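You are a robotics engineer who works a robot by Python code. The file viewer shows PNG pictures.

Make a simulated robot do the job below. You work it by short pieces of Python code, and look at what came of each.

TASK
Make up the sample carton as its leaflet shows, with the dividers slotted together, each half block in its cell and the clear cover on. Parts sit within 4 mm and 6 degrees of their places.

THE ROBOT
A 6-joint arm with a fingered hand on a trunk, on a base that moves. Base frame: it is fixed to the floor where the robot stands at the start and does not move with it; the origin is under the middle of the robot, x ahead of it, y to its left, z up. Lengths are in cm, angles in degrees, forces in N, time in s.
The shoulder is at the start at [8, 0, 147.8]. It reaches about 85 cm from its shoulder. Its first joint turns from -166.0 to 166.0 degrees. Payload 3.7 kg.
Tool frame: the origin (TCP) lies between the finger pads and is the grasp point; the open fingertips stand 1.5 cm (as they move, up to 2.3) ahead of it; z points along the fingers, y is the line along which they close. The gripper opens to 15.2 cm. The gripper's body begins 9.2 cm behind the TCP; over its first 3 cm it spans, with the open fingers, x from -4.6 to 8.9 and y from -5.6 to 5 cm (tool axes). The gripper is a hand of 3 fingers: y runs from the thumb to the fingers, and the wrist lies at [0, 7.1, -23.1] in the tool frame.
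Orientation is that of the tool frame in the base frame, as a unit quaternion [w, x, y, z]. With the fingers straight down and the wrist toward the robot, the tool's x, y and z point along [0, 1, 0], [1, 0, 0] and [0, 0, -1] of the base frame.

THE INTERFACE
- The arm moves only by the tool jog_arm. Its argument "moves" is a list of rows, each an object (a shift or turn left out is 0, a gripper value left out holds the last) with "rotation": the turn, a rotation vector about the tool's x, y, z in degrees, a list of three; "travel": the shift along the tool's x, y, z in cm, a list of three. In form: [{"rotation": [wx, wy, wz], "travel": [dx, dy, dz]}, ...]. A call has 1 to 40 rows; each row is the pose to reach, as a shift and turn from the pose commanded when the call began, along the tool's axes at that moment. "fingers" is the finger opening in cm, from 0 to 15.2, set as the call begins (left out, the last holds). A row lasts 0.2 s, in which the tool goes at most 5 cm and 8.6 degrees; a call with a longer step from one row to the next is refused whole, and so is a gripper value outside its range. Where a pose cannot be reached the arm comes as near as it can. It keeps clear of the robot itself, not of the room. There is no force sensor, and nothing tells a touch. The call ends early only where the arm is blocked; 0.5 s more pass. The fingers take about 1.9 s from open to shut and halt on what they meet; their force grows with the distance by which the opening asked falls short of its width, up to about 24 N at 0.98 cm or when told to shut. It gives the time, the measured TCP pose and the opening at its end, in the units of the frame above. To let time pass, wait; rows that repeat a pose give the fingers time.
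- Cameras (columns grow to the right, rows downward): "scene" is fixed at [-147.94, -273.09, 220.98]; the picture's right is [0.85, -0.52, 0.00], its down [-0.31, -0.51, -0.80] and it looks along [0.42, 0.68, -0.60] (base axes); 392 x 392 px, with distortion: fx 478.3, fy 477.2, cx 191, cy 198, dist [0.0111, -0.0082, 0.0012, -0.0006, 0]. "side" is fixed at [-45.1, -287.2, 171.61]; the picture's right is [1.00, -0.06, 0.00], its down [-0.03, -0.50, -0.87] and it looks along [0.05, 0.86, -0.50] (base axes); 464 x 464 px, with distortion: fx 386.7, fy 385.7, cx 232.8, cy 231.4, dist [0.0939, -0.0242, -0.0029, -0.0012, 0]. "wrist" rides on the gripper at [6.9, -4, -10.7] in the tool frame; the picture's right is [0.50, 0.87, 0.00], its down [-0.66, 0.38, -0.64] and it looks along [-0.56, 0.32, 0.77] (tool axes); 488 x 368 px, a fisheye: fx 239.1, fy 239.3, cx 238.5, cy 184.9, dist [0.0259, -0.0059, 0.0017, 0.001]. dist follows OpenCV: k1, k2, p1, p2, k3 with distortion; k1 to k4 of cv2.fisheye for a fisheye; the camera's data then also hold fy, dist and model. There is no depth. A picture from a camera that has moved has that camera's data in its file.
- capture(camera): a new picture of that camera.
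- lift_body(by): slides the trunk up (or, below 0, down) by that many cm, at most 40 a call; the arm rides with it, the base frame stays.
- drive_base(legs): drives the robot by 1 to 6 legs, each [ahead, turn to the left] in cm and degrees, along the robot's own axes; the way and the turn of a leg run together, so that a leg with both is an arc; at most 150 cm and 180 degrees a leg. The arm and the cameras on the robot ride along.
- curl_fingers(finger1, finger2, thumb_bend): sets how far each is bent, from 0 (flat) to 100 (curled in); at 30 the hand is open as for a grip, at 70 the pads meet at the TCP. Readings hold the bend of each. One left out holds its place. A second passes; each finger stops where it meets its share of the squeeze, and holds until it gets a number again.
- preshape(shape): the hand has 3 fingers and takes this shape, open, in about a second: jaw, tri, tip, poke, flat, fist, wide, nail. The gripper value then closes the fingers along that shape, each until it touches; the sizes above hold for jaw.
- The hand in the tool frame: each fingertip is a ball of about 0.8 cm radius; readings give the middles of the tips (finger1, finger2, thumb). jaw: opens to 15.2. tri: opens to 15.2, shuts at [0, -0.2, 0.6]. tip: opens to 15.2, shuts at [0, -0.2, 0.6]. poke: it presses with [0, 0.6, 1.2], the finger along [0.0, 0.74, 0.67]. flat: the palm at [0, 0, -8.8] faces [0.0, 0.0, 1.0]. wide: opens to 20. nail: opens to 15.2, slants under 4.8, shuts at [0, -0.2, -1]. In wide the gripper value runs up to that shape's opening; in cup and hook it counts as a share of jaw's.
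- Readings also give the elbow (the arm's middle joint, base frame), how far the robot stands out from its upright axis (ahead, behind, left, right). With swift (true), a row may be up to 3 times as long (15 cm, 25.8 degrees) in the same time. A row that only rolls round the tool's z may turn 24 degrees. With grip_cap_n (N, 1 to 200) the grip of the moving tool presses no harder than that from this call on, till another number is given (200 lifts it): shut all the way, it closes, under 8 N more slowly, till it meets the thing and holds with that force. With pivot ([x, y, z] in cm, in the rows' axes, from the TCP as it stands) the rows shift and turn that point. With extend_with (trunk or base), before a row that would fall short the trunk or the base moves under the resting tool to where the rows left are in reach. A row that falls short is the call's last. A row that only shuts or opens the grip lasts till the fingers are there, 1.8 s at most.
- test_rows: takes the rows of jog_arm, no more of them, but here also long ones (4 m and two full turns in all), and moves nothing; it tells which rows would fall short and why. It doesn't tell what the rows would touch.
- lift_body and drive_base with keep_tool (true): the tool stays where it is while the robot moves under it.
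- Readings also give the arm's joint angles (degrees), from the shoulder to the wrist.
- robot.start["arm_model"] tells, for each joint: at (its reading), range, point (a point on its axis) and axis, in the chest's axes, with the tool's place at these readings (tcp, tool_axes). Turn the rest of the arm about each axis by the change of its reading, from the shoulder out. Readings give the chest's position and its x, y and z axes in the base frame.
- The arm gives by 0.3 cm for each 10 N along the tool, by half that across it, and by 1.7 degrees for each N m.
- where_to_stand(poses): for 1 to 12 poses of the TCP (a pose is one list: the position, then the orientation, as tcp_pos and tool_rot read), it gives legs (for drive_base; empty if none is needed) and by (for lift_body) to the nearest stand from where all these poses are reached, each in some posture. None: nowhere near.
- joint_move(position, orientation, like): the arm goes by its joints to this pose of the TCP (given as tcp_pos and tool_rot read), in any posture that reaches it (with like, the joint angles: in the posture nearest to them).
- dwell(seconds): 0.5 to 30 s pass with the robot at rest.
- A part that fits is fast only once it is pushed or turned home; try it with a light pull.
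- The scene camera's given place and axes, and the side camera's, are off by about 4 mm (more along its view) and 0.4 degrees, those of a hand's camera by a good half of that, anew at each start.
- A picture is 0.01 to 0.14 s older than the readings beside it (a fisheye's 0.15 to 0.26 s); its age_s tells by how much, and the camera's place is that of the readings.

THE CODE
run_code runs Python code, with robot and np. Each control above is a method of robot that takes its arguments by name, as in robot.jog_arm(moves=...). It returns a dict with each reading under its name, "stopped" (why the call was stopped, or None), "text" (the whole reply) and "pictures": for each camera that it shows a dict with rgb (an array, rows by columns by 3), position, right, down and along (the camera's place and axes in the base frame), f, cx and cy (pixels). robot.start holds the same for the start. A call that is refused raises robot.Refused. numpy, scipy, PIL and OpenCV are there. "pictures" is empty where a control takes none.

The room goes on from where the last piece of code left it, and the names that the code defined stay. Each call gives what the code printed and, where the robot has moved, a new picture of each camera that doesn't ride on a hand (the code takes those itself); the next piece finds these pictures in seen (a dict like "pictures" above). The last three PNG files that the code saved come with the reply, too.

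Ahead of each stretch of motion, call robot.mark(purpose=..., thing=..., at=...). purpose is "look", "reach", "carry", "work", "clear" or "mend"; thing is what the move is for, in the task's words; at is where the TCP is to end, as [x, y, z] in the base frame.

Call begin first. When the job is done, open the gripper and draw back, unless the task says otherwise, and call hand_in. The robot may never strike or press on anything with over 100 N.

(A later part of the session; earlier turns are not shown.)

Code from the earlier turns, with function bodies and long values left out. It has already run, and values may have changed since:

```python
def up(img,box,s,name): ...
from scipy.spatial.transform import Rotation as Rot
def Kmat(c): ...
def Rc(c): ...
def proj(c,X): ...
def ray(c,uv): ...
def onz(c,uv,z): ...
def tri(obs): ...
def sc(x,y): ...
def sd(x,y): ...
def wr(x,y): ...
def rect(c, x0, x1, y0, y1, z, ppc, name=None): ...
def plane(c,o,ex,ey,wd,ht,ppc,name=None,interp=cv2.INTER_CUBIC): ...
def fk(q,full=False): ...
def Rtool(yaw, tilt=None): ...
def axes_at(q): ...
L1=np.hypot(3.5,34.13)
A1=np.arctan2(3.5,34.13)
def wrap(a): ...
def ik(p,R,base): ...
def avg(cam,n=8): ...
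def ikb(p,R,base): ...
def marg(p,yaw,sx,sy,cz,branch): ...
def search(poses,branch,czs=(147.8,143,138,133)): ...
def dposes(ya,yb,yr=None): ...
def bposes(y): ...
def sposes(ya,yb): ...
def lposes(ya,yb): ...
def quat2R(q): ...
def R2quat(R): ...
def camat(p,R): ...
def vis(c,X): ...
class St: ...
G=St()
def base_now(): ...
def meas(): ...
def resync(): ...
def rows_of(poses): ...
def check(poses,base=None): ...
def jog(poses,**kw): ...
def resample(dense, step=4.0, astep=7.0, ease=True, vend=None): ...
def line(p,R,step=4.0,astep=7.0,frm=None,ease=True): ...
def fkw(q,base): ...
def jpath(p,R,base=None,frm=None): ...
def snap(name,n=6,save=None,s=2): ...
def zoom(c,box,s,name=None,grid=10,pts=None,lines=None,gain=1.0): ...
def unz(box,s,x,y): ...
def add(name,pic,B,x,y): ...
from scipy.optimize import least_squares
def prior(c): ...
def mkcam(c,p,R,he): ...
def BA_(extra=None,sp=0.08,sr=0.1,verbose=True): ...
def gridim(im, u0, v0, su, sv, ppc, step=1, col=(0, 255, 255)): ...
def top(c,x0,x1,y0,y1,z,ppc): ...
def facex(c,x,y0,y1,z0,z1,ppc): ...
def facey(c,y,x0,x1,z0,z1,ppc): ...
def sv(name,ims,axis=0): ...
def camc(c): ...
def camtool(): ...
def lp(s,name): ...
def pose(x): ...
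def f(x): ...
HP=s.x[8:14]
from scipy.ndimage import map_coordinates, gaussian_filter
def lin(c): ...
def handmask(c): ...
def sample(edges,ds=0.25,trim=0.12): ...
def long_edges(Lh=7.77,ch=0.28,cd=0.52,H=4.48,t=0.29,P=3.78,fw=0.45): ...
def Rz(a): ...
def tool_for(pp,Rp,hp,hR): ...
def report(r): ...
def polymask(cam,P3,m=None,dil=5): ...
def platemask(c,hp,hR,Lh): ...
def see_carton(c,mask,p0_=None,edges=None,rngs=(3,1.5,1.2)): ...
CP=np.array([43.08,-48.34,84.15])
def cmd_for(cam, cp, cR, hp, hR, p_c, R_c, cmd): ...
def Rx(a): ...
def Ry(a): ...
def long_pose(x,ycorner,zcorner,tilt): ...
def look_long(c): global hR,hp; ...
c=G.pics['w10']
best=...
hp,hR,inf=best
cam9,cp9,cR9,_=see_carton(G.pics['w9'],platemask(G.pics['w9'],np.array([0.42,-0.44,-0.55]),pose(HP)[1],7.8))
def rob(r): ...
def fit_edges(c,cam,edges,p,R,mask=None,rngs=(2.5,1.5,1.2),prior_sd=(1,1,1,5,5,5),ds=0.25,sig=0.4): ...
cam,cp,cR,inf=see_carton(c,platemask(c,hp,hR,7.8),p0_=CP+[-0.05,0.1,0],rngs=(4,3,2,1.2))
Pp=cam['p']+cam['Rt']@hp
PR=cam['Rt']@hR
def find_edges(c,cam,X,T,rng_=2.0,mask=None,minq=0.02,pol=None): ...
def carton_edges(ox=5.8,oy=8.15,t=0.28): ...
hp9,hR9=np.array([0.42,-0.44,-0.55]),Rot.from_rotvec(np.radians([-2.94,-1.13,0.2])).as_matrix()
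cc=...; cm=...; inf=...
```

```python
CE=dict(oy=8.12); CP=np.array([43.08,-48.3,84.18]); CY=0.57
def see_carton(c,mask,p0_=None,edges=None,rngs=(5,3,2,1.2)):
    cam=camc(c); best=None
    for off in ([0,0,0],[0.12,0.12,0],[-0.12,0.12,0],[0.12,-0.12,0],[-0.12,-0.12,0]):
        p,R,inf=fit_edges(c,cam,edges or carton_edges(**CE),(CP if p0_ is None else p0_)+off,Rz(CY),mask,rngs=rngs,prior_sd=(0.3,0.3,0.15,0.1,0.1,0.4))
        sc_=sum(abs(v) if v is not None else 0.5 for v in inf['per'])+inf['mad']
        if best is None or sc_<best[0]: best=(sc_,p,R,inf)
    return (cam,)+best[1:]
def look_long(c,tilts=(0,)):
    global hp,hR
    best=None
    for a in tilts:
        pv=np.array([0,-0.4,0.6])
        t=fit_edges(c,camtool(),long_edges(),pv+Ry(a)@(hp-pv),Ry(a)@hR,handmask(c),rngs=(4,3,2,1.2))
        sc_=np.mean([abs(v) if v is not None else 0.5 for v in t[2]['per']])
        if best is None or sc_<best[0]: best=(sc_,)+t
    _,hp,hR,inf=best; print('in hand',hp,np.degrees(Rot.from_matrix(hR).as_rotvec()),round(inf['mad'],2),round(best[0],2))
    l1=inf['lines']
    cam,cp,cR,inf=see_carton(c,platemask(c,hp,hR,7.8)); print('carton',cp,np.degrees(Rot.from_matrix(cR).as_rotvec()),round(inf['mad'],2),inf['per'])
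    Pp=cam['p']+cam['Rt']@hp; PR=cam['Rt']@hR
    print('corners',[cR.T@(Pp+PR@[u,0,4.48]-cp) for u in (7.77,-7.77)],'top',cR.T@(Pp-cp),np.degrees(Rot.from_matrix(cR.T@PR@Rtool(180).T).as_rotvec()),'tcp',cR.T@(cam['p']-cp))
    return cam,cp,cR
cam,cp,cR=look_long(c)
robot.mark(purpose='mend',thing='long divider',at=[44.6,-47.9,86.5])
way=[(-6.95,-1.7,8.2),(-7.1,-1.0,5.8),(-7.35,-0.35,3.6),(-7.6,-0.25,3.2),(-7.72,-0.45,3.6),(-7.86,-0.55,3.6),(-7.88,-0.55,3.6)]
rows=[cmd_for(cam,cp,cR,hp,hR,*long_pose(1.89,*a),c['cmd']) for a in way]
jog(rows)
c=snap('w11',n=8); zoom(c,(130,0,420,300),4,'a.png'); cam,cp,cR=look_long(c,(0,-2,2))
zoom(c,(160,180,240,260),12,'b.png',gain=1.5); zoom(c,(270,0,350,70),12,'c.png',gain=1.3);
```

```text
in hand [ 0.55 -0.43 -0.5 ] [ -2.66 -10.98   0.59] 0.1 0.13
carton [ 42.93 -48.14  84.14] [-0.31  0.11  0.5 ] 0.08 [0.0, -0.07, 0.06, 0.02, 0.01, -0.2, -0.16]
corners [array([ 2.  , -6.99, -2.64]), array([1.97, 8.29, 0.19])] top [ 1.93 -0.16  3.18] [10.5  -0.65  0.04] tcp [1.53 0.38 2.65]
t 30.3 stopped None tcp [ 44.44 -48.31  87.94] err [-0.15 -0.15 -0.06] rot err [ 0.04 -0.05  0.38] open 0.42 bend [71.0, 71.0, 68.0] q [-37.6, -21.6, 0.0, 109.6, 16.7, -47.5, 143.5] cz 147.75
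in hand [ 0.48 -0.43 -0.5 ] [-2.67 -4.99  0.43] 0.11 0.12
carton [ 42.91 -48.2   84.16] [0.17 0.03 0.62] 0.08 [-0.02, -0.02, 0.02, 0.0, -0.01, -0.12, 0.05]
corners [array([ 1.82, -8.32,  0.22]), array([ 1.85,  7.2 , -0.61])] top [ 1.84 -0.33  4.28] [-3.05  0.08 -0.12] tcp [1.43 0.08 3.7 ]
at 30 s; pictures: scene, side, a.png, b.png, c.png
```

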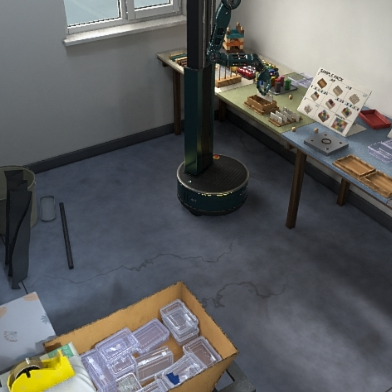

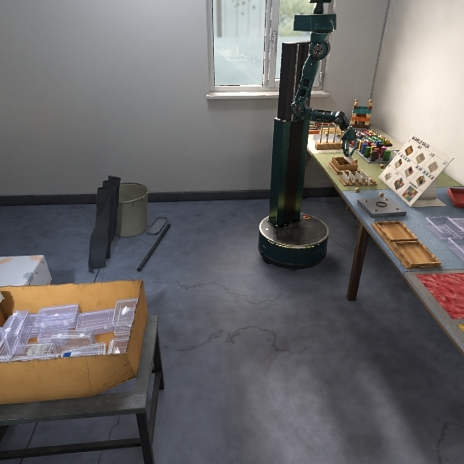

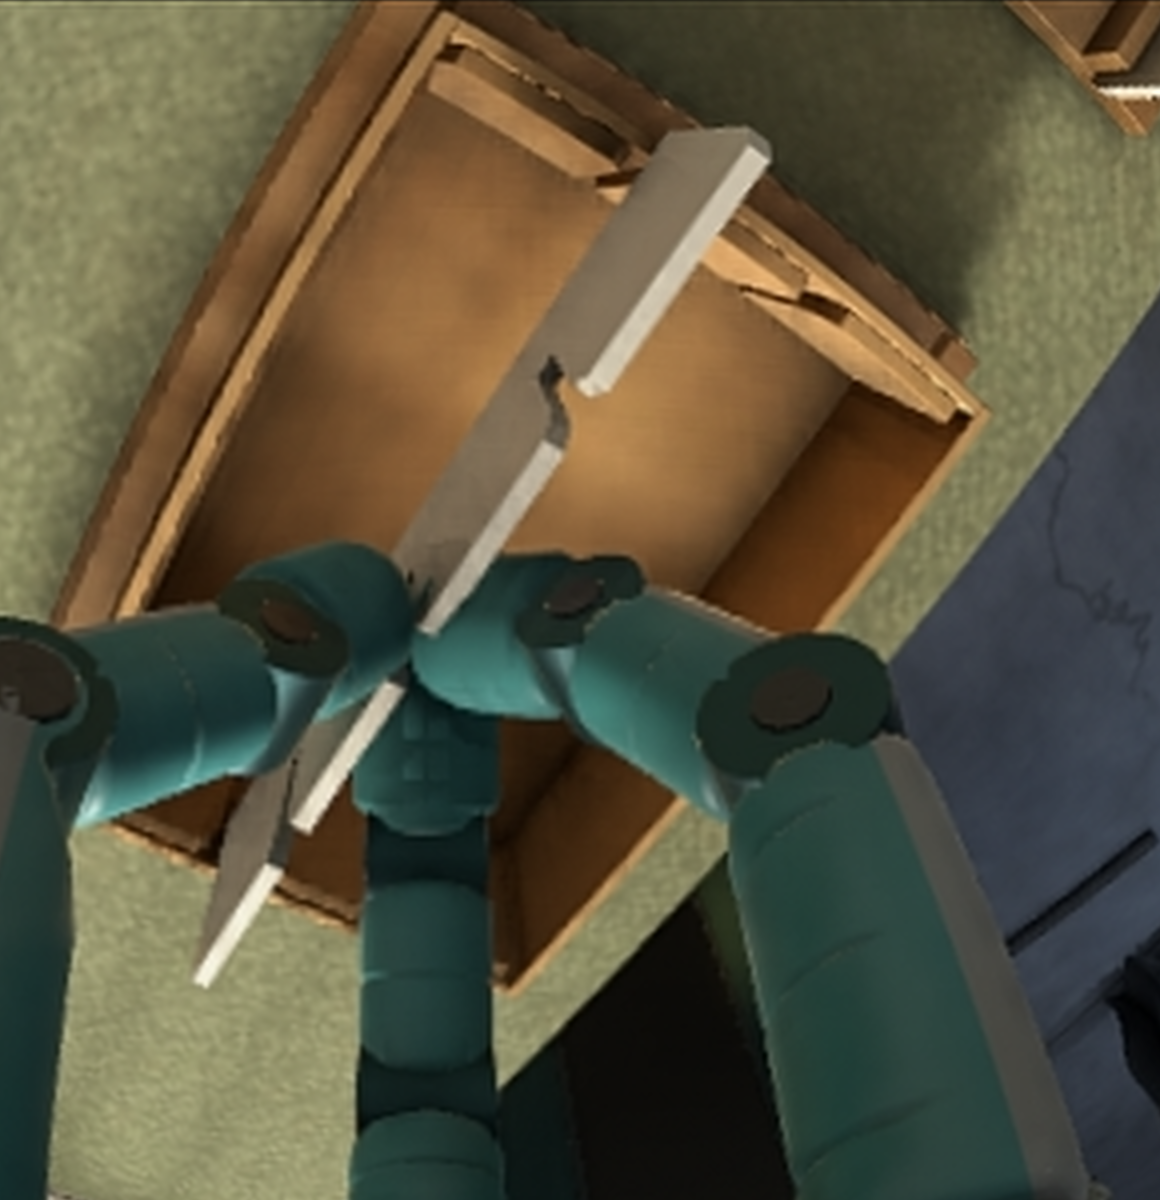

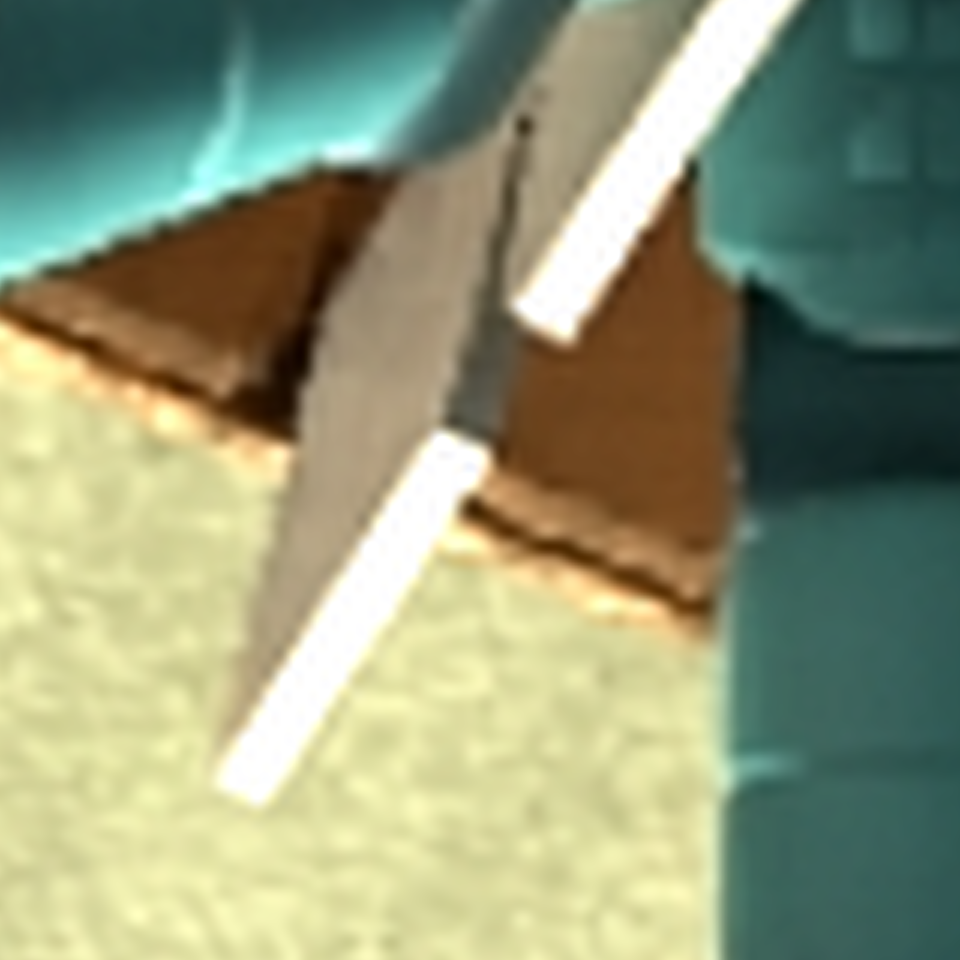

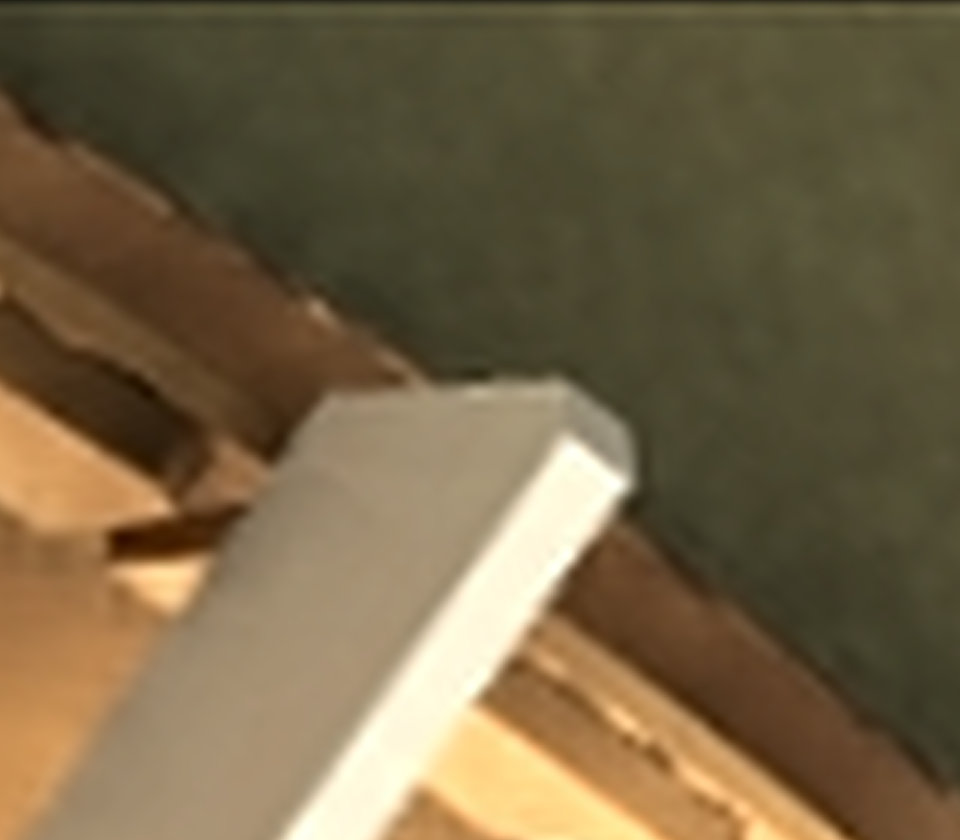

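```python
pa,Ra=G.p.copy(),G.R.copy()
rows=[(pa+cR@[0.05,dy,dz],Ra) for dy,dz in [(0.15,0.05),(0.35,0.05),(0.5,0.03),(0.62,0.0)]]
jog(rows)
c=snap('w12',n=8); zoom(c,(130,0,420,300),4,'a.png'); cam,cp,cR=look_long(c,(0,-3,3))
zoom(c,(160,180,240,260),12,'b.png',gain=1.5); zoom(c,(270,0,350,70),12,'c.png',gain=1.3);
```

```text
t 31.4 stopped None tcp [ 44.41 -47.69  87.72] err [-0.22 -0.15 -0.28] rot err [ 0.05 -0.06  0.22] open 0.42 bend [71.0, 71.0, 68.0] q [-39.3, -22.0, 0.0, 109.8, 15.2, -46.8, 145.7] cz 147.75
in hand [ 0.49 -0.43 -0.51] [-2.64 -5.15  0.54] 0.11 0.14
carton [ 42.99 -48.08  84.11] [0.14 0.01 0.55] 0.09 [-0.05, 0.02, 0.07, 0.01, 0.03, -0.12, -0.01]
corners [array([ 1.78, -7.89,  0.18]), array([ 1.84,  7.63, -0.59])] top [1.81 0.09 4.27] [-2.85  0.03 -0.23] tcp [1.4  0.5  3.68]
at 31 s; pictures: scene, side, a.png, b.png, c.png
```

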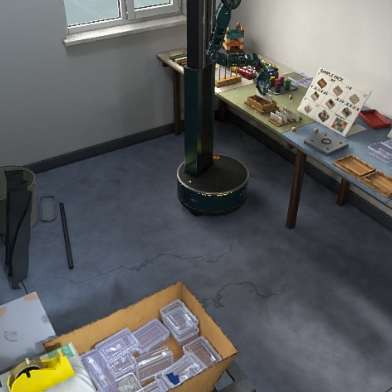

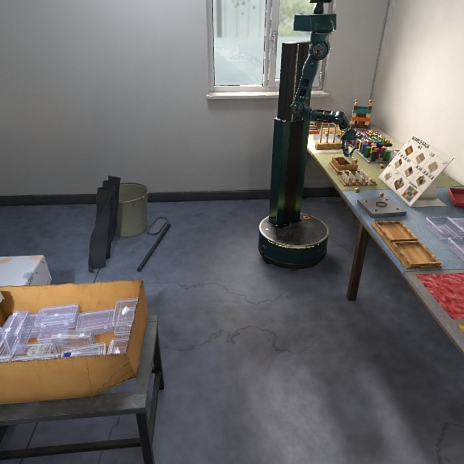

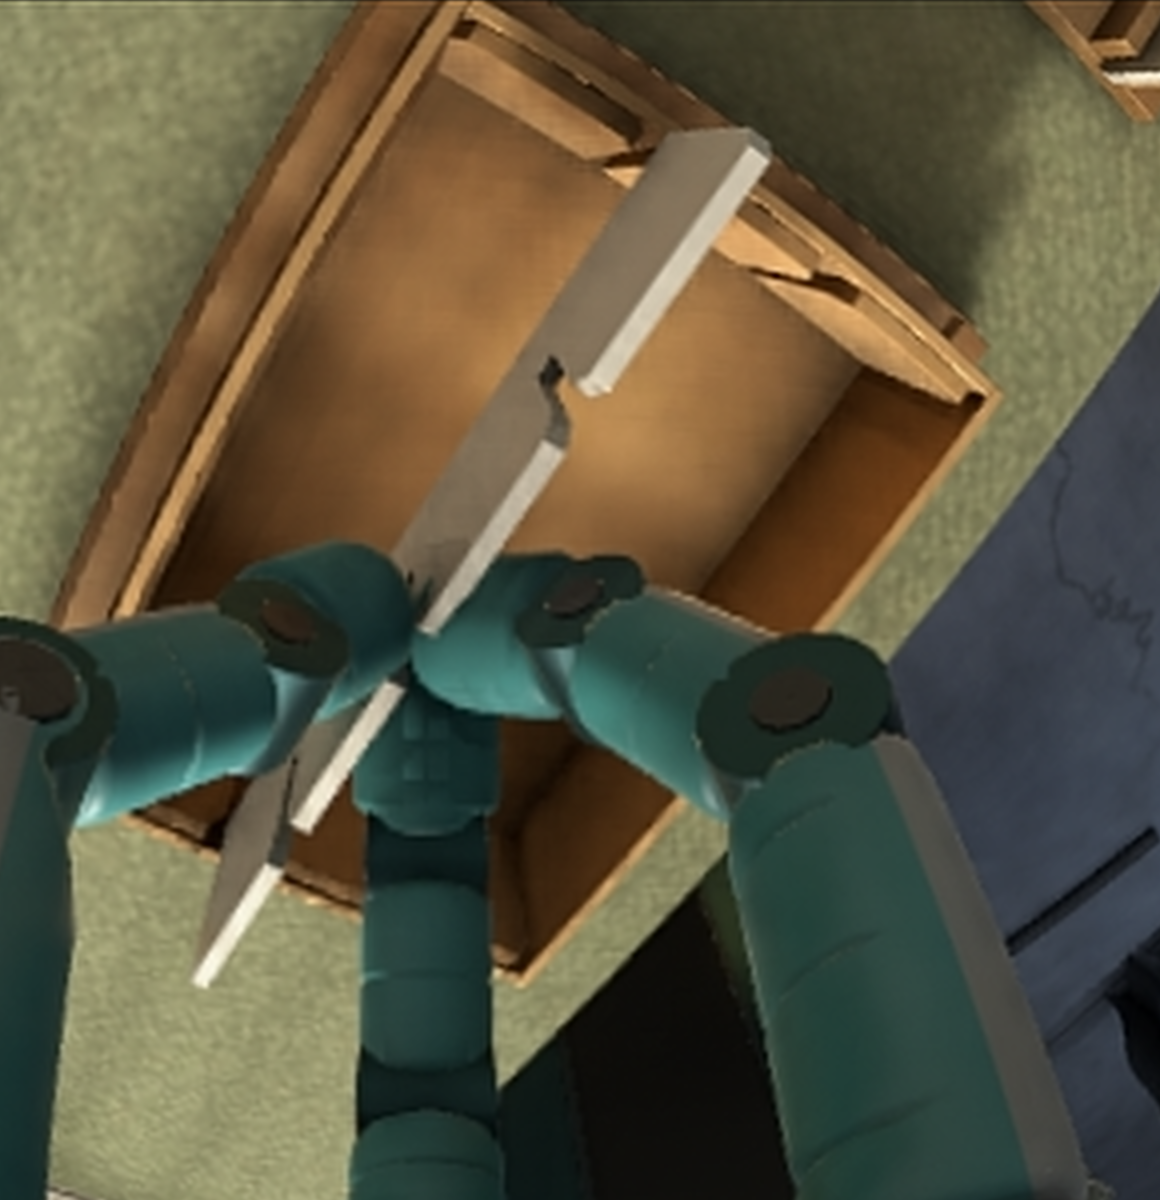

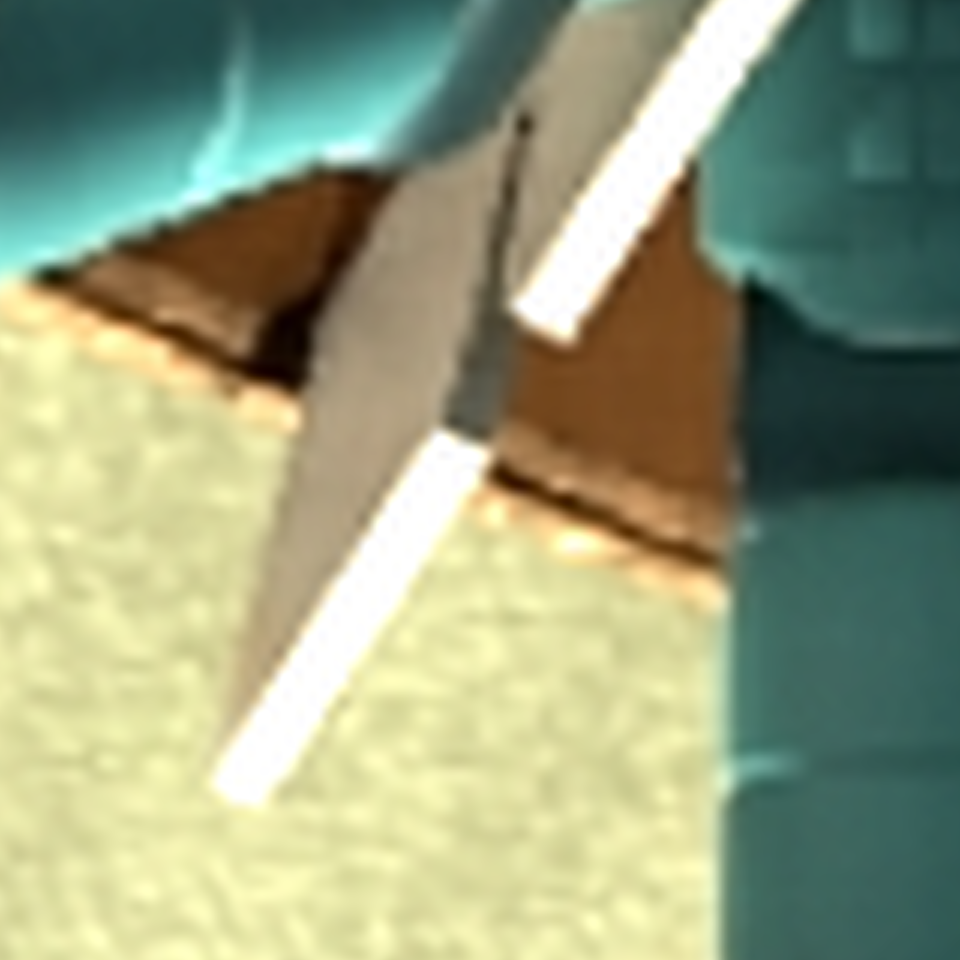

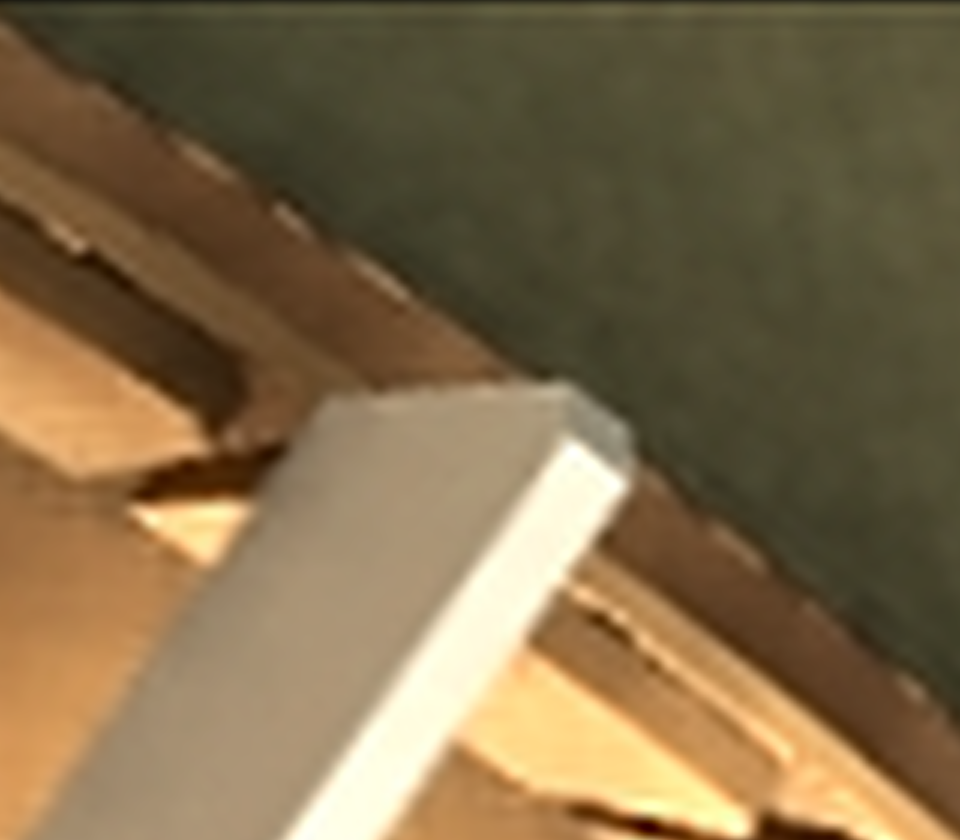

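```python
pa,Ra=G.p.copy(),G.R.copy()
rows=[(pa+cR@[0.07,dy,dz],Ra) for dy,dz in [(0.12,0.03),(0.22,0.0)]]
jog(rows)
CP=np.array([43.0,-48.1,84.16])
c=snap('w13',n=8); cam,cp,cR=look_long(c,(0,-3,3))
sv('a.png',[zoom(c,(160,180,240,260),8,gain=1.5),zoom(c,(270,0,350,80),8,gain=1.3)],1)
```

```text
t 32.0 stopped None tcp [ 44.46 -47.52  87.95] err [-0.24 -0.21 -0.05] rot err [-0.12 -0.05  0.3 ] open 0.42 bend [71.0, 71.0, 68.0] q [-40.1, -22.0, 0.0, 109.9, 14.5, -46.8, 146.7] cz 147.75
in hand [ 0.48 -0.44 -0.52] [-2.69 -4.45  0.39] 0.1 0.13
carton [ 43.06 -48.12  84.21] [0.04 0.07 0.59] 0.08 [-0.07, 0.04, 0.07, 0.01, 0.03, -0.19, -0.01]
corners [array([ 1.84, -7.72,  0.34]), array([ 1.87,  7.79, -0.64])] top [1.86 0.32 4.32] [-3.62  0.1  -0.08] tcp [1.45 0.71 3.72]
at 32 s; pictures: scene, side, a.png
```

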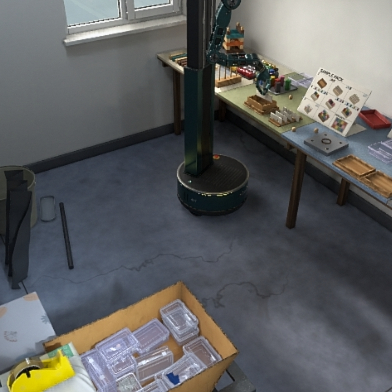

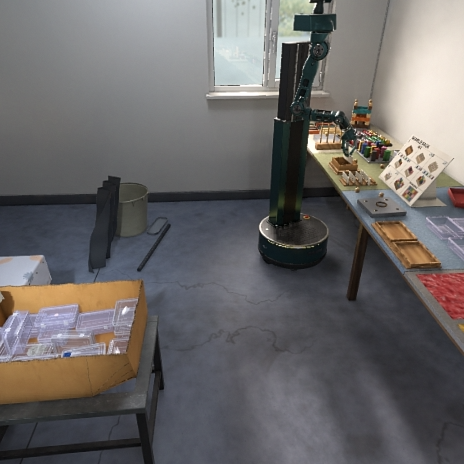

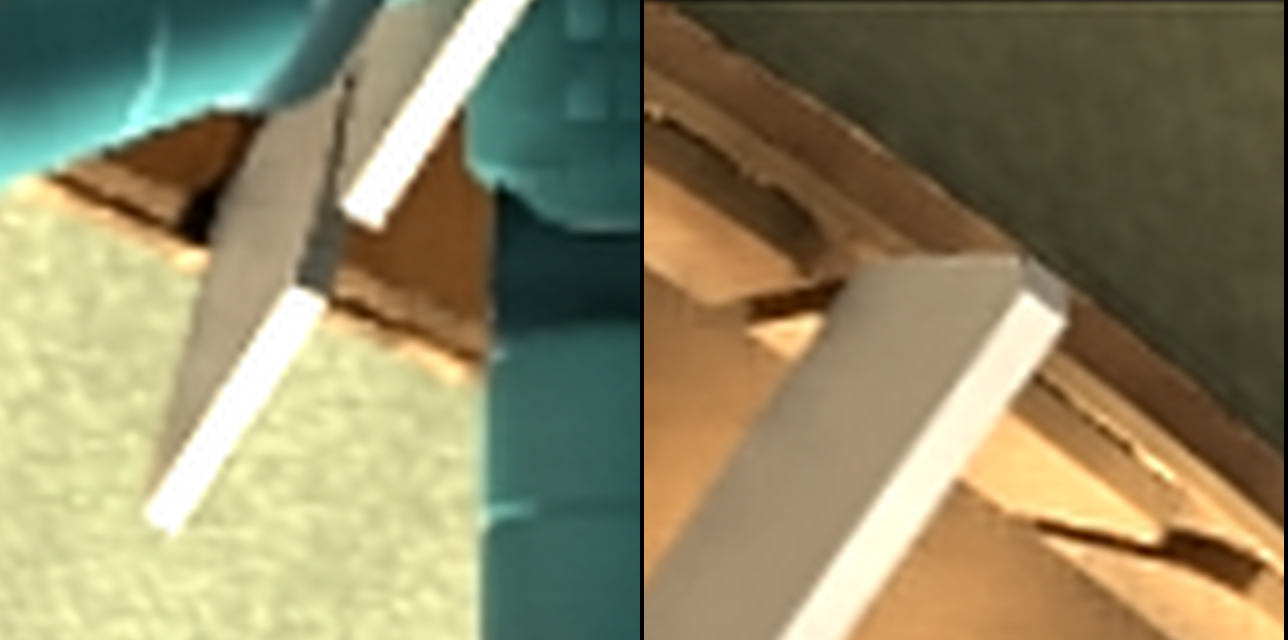

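```python
def long_poseL(x,ycorner,zcorner,tilt):
    R=Rx(tilt)@Rtool(180); return np.array([x,ycorner,zcorner])-R@[-7.77,0,4.48],R
way=[(7.80,-0.66,-2.4),(7.82,-0.7,-1.0),(7.82,-0.8,0),(7.80,-1.2,0),(7.78,-1.7,0)]
rows=[cmd_for(cam,cp,cR,hp,hR,*long_poseL(1.88,*a),c['cmd']) for a in way]
jog(rows)
c=snap('w14',n=8); cam,cp,cR=look_long(c,(0,-4,4)); zoom(c,(130,0,420,300),4,'a.png');
```

```text
t 33.5 stopped None tcp [ 44.58 -47.7   86.54] err [-0.14 -0.11  0.05] rot err [-0.33  0.19  0.21] open 0.43 bend [71.0, 71.0, 68.0] q [-35.6, -20.2, 0.0, 106.1, 21.6, -47.8, 140.6] cz 147.74
in hand [ 0.5  -0.45 -0.53] [-3.41 -4.    0.39] 0.1 0.12
carton [ 43.01 -48.19  84.28] [-0.63  0.25  0.43] 0.12 [-0.06, -0.04, 0.1, -0.0, 0.1, -0.22, -0.23]
corners [array([ 1.94, -7.69, -1.71]), array([ 1.94,  7.85, -1.66])] top [1.99 0.07 2.8 ] [0.16 0.7  0.  ] tcp [1.57 0.52 2.21]
at 33 s; pictures: scene, side, a.png
```

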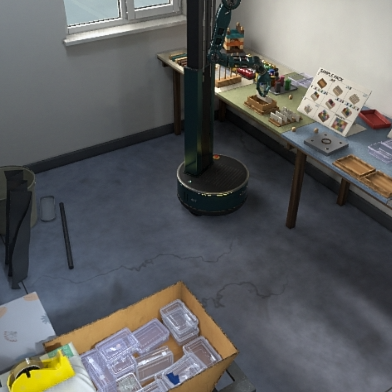

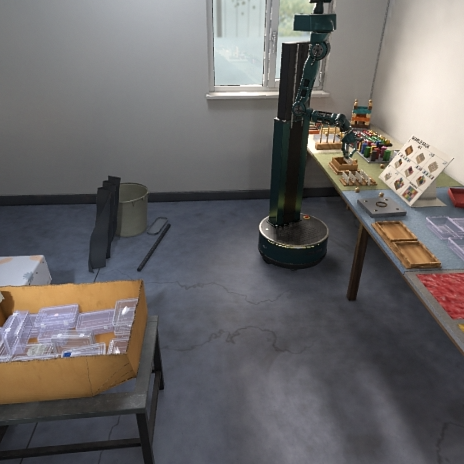

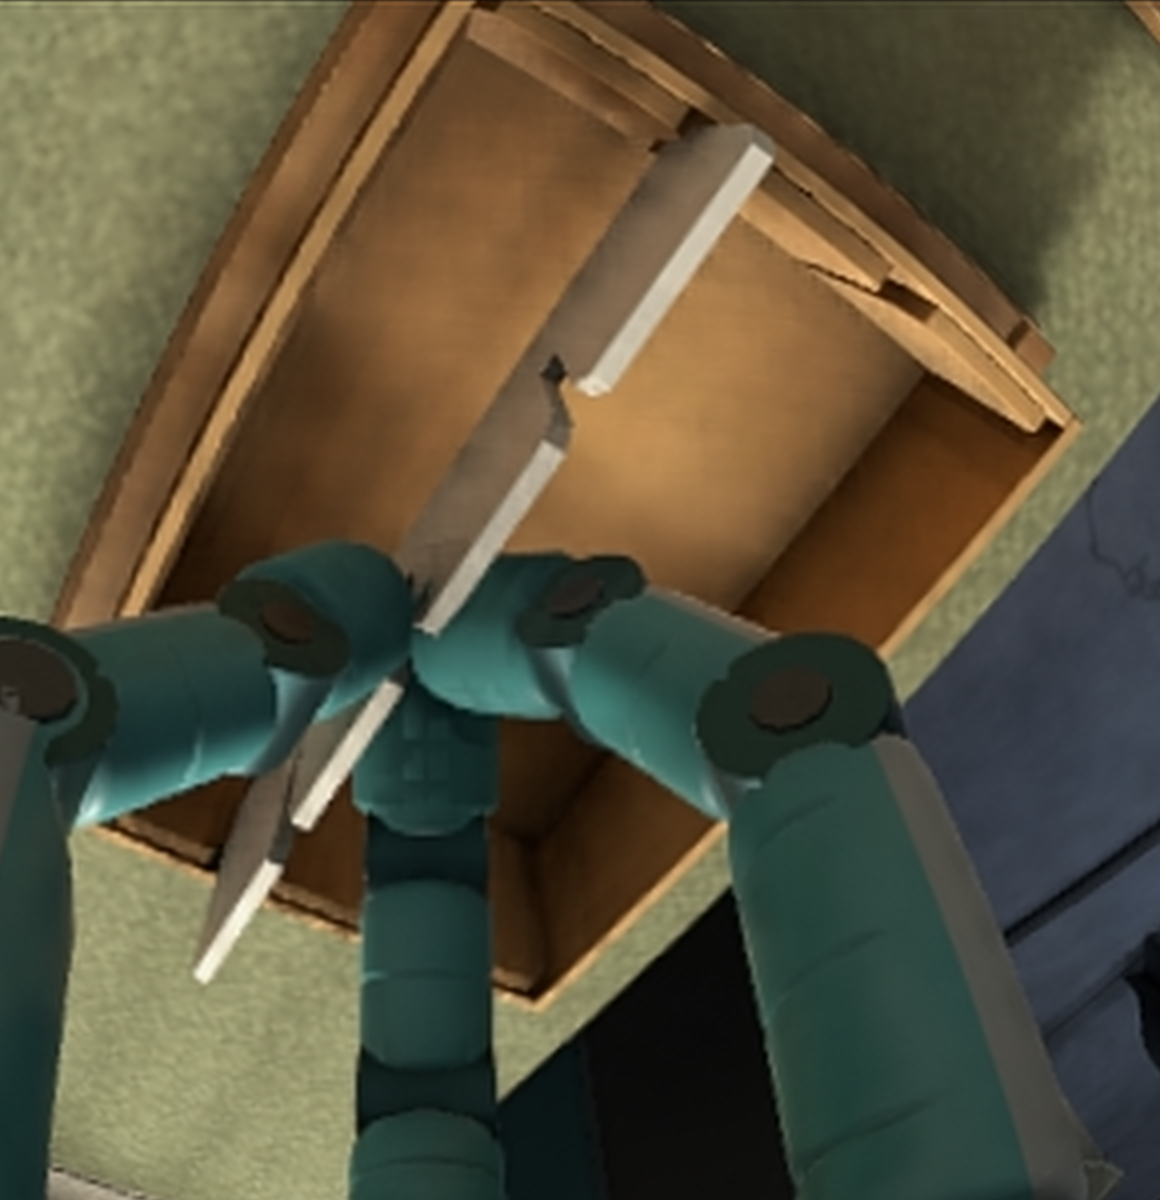

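```python
robot.mark(purpose='work',thing='long divider',at=[44.6,-47.7,83.3])
pa,Ra=G.p.copy(),G.R.copy()
rows=[(pa+np.array([-0.05,-0.08,dz]),Ra) for dz in (-0.5,-1.3,-2.1,-2.7,-3.05,-3.2)]
jog(rows); print(G.last['fingertips'])
c=snap('w15',n=8); cam,cp,cR=look_long(c,(0,-2,2)); zoom(c,(130,0,420,300),4,'a.png');
```

```text
t 35.1 stopped None tcp [ 44.47 -47.78  83.35] err [-0.2  -0.11  0.06] rot err [-0.25  0.11  0.3 ] open 0.43 bend [71.0, 71.0, 68.0] q [-35.2, -19.0, 0.0, 98.1, 24.6, -41.7, 136.2] cz 147.74
[[0.6, 0.31, 0.58], [-0.53, 0.25, 0.48], [-0.02, -1.04, 0.63]]
in hand [ 0.54 -0.46 -0.61] [-3.18 -4.12  0.26] 0.15 0.22
carton [ 42.95 -48.27  84.15] [0.05 0.07 0.67] 0.08 [0.08, -0.17, 0.05, 0.03, 0.0, 0.0, -0.1]
corners [array([ 1.9 , -7.76, -4.55]), array([ 1.9 ,  7.78, -4.66])] top [ 1.95  0.04 -0.13] [-0.42  0.66  0.02] tcp [ 1.51  0.52 -0.79]
at 35 s; pictures: scene, side, a.png
```

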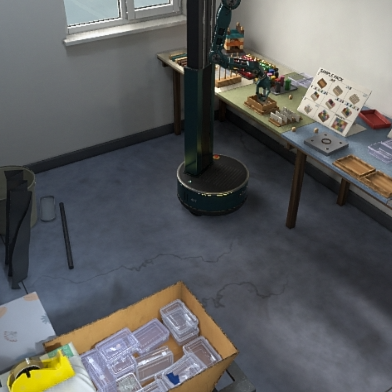

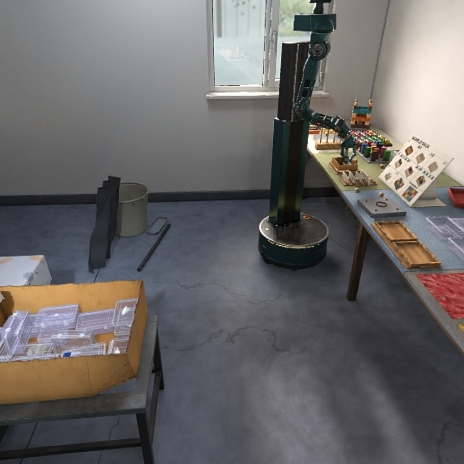

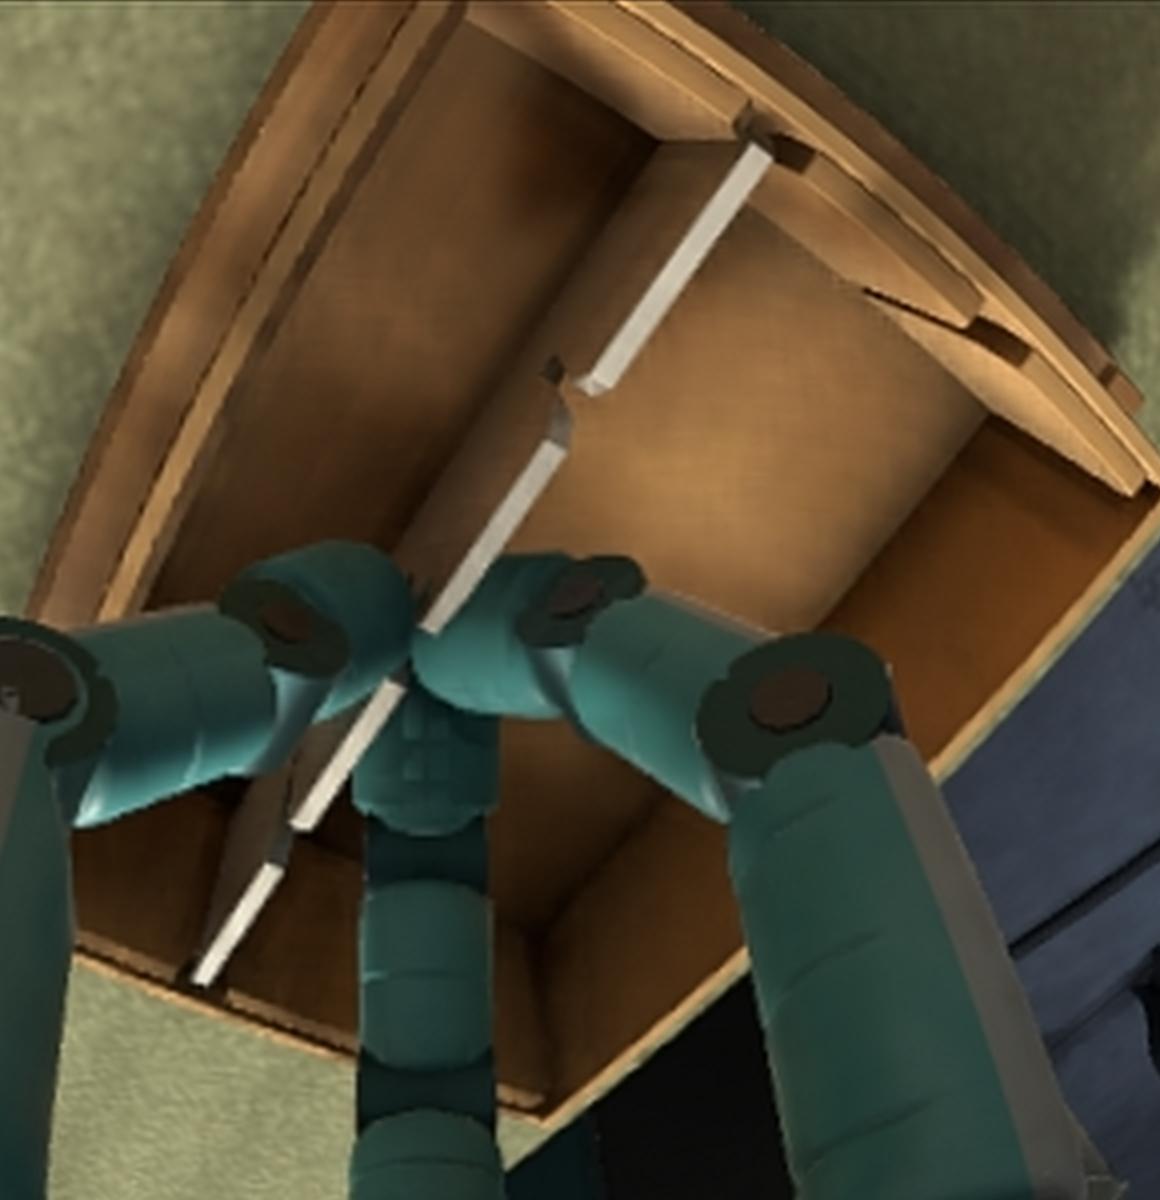

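```python
robot.mark(purpose='clear',thing='long divider',at=[44.6,-48.5,90])
pa,Ra=G.p.copy(),G.R.copy()
jog([(pa+[-0.1,0,0.15],Ra),(pa+[-0.15,0,1.0],Ra),(pa+[-0.15,0,2.8],Ra),(pa+[0,-0.3,5.0],Ra),(pa+[0.3,-1,6.5],Ra)],fingers=1.5)
c=snap('w16',n=8); zoom(c,(130,0,420,300),4,'a.png')
Dn=avg('side',4); Sn=avg('scene',4)
b=base_now(); Rb=Rz(b[2])
def col(hw,x0,x1): 
    cs=[np.array([b[0],b[1],0])+Rb@[x,y,0] for x in (x0,x1) for y in (-hw,hw)]; return [(p+[0,0,30],p+[0,0,95]) for p in cs]
sv('b.png',[zoom(Dn,(250,100,340,240),7,lines=col(10,-17,-6),gain=1.8),zoom(Sn,(165,50,255,190),7,lines=col(10,-17,-6),gain=1.8)],1)
```

```text
t 36.6 stopped None tcp [ 44.95 -48.67  89.91] err [-0.02  0.    0.12] rot err [-0.17  0.19  0.21] open 1.59 bend [67.0, 67.0, 65.0] q [-33.0, -19.7, 0.0, 113.1, 21.4, -55.8, 140.9] cz 147.84
at 37 s; pictures: scene, side, a.png, b.png
```

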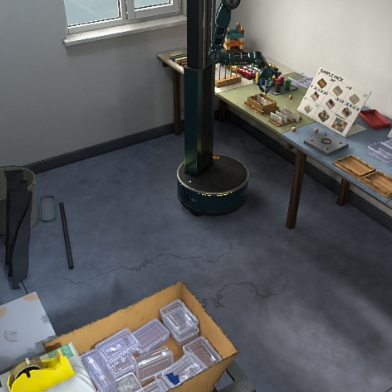

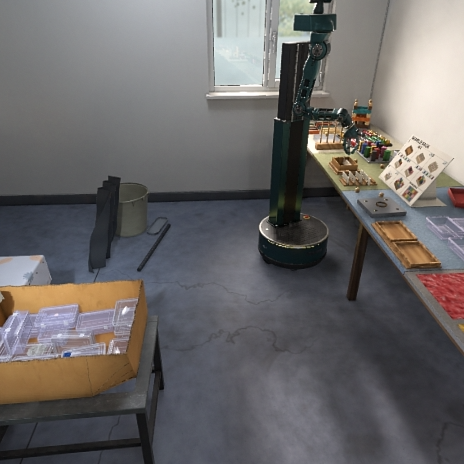

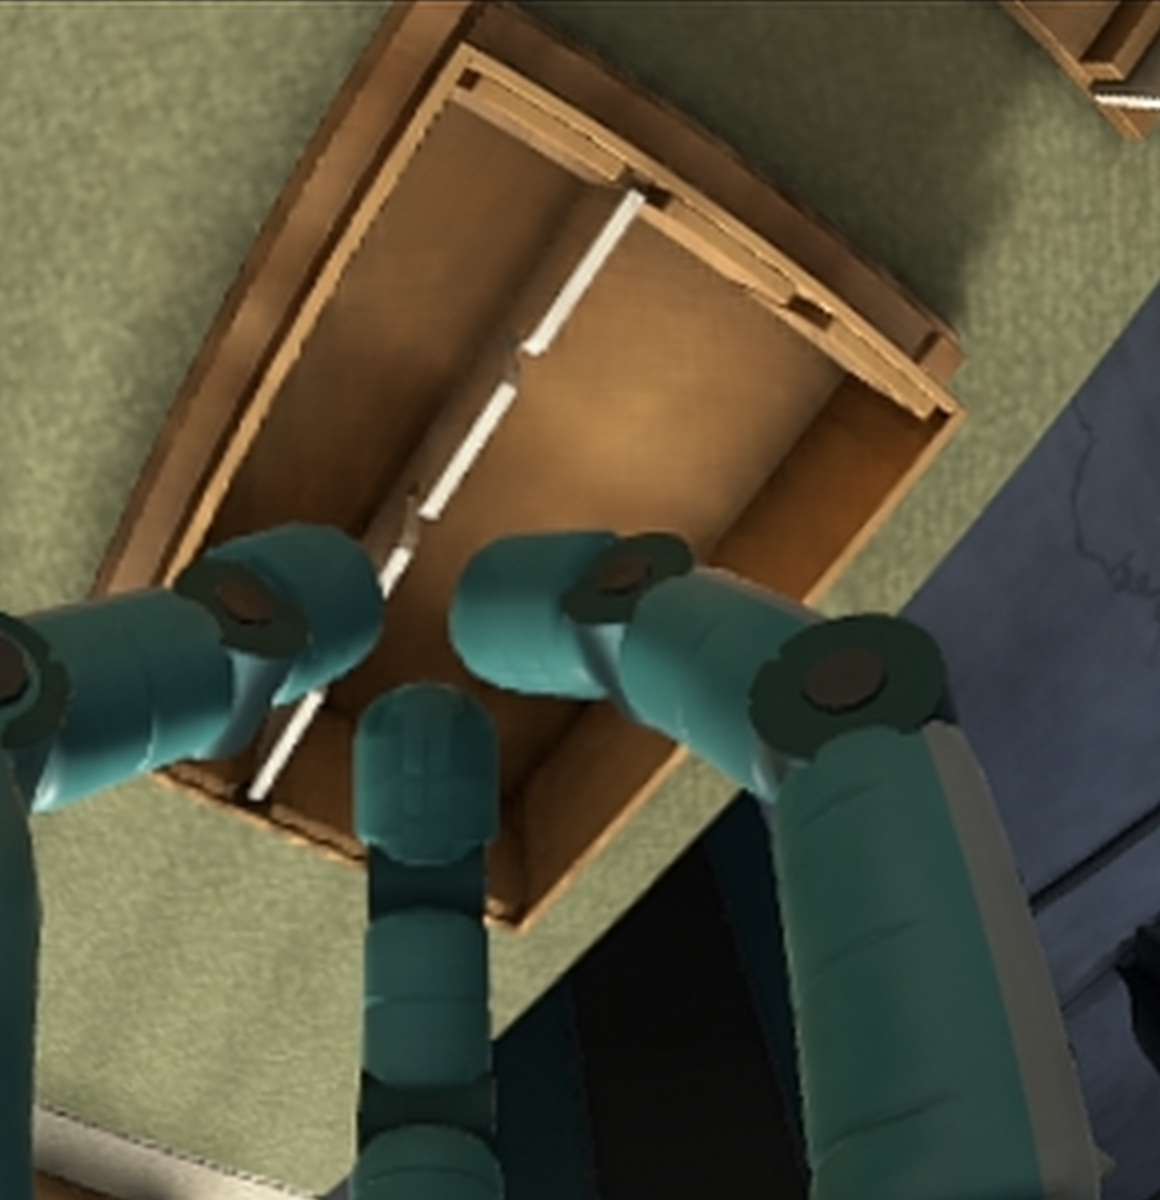

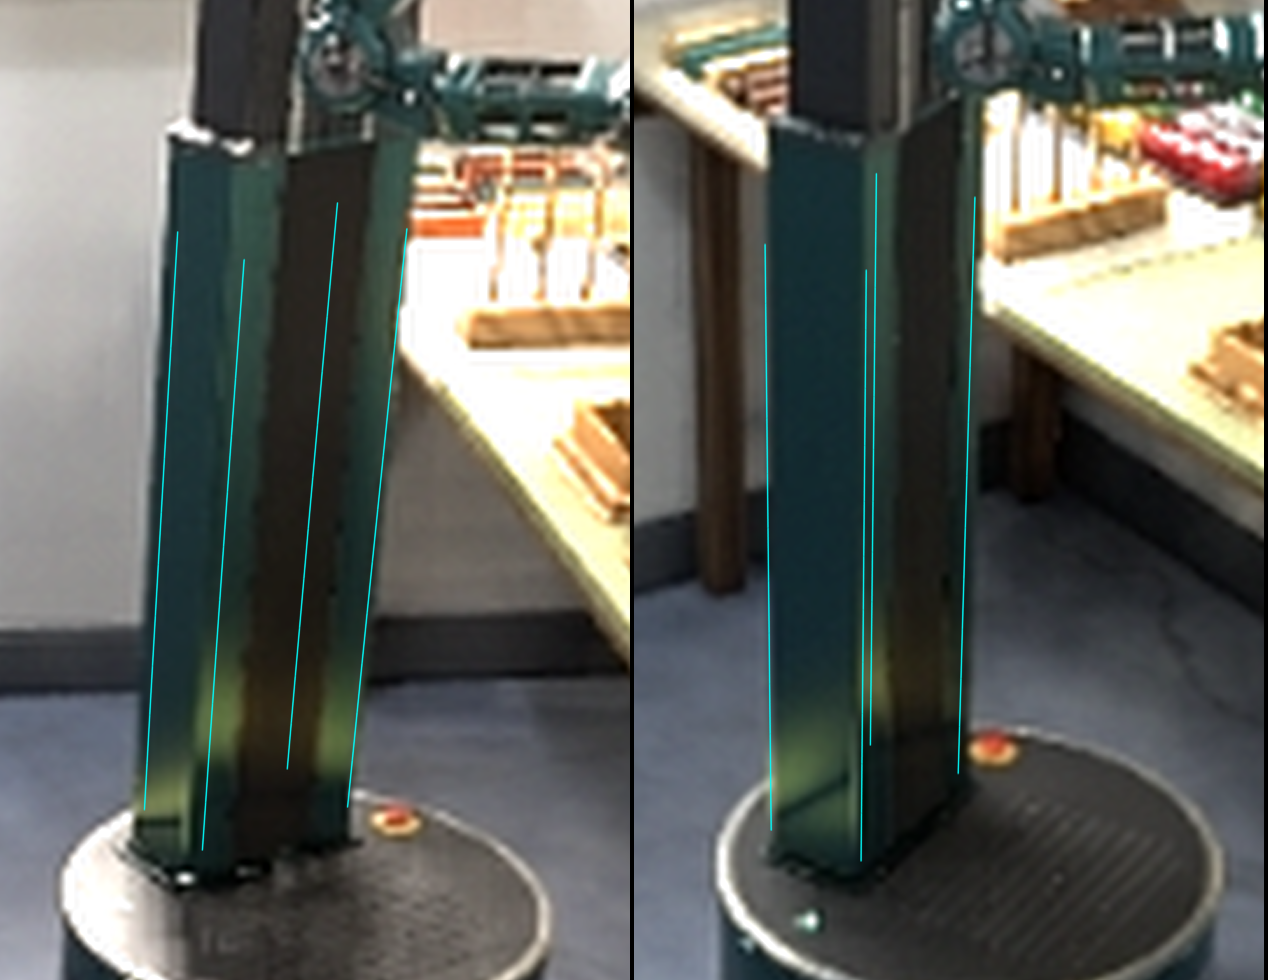

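```python
print('table edge',[onz(G.cams['w0'],wr(*q),78.35)[0] for q in ((417,473),(600,232),(760,20))])
def elbow_ahead(q): return 8+L1*np.sin(np.radians(q[1])+A1)*np.cos(np.radians(q[0]))
def ikb(p,R,base):
    s=ik(p,R,base)
    if not s: return -99,None
    m,q=s[0]
    return min(m,(elbow_ahead(q)+0.3)*3),q
b=base_now(); BB=(b[0],b[1],-89,b[3])
for p,R in [([48.4,-70.7,83.4],Rtool(180.6)),([48.4,-70.7,90],Rtool(180.6)),([40.8,-48.2,83.3],Rtool(180.6,[0,-3,0])),([40.8,-48.2,89],Rtool(180.6,[0,-3,0])),([40.8,-48.2,88],Rtool(180.6,[-6,-3,0]))]: print(ikb(p,R,BB))
robot.mark(purpose='reach',thing='long divider',at=[48.4,-70.7,83.4])
def drive(legs,**kw):
    r=robot.drive_base(legs=legs,**kw); G.last=r; resync(); report(r); print(base_now()); return r
if ikb([40.8,-48.2,83.3],Rtool(180.6,[0,-3,0]),BB)[0]>5:
    drive([[0,-89-b[2]]])
    c=snap('w17',n=8,save='a.png'); G.p,G.R=prior(c)
```

```text
table edge [array([ 31.46, -82.53,  78.35]), array([ 30.8 , -47.59,  78.35]), array([ 30.58, -26.33,  78.35])]
(np.float64(50.0712408737829), array([-35.08,  21.3 ,   0.  ,  52.07,  39.82, -54.77, 107.26]))
(np.float64(46.445196250283956), array([-35.08,  17.36,   0.  ,  73.21,  34.2 , -68.55, 119.  ]))
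(np.float64(12.12320837298859), array([-55.65, -18.57,   0.  ,  97.63,  31.9 , -46.01, 130.4 ]))
(np.float64(10.085032980735626), array([-55.65, -20.64,   0.  , 111.74,  27.12, -56.5 , 138.  ]))
(np.float64(11.491241875407523), array([-62.7 , -22.36,   0.  , 110.4 ,  18.61, -48.12, 143.45]))
t 38.6 stopped None tcp [ 34.55 -58.72  89.91] err [0. 0. 0.] rot err [0. 0. 0.] open 1.57 bend [66.0, 67.0, 65.0] q [-33.0, -19.8, 0.0, 113.0, 21.4, -55.8, 140.9] cz 147.84
(17.76, -30.66, np.float64(-88.86546493382241), 147.84)
at 39 s; pictures: scene, side, a.png
```

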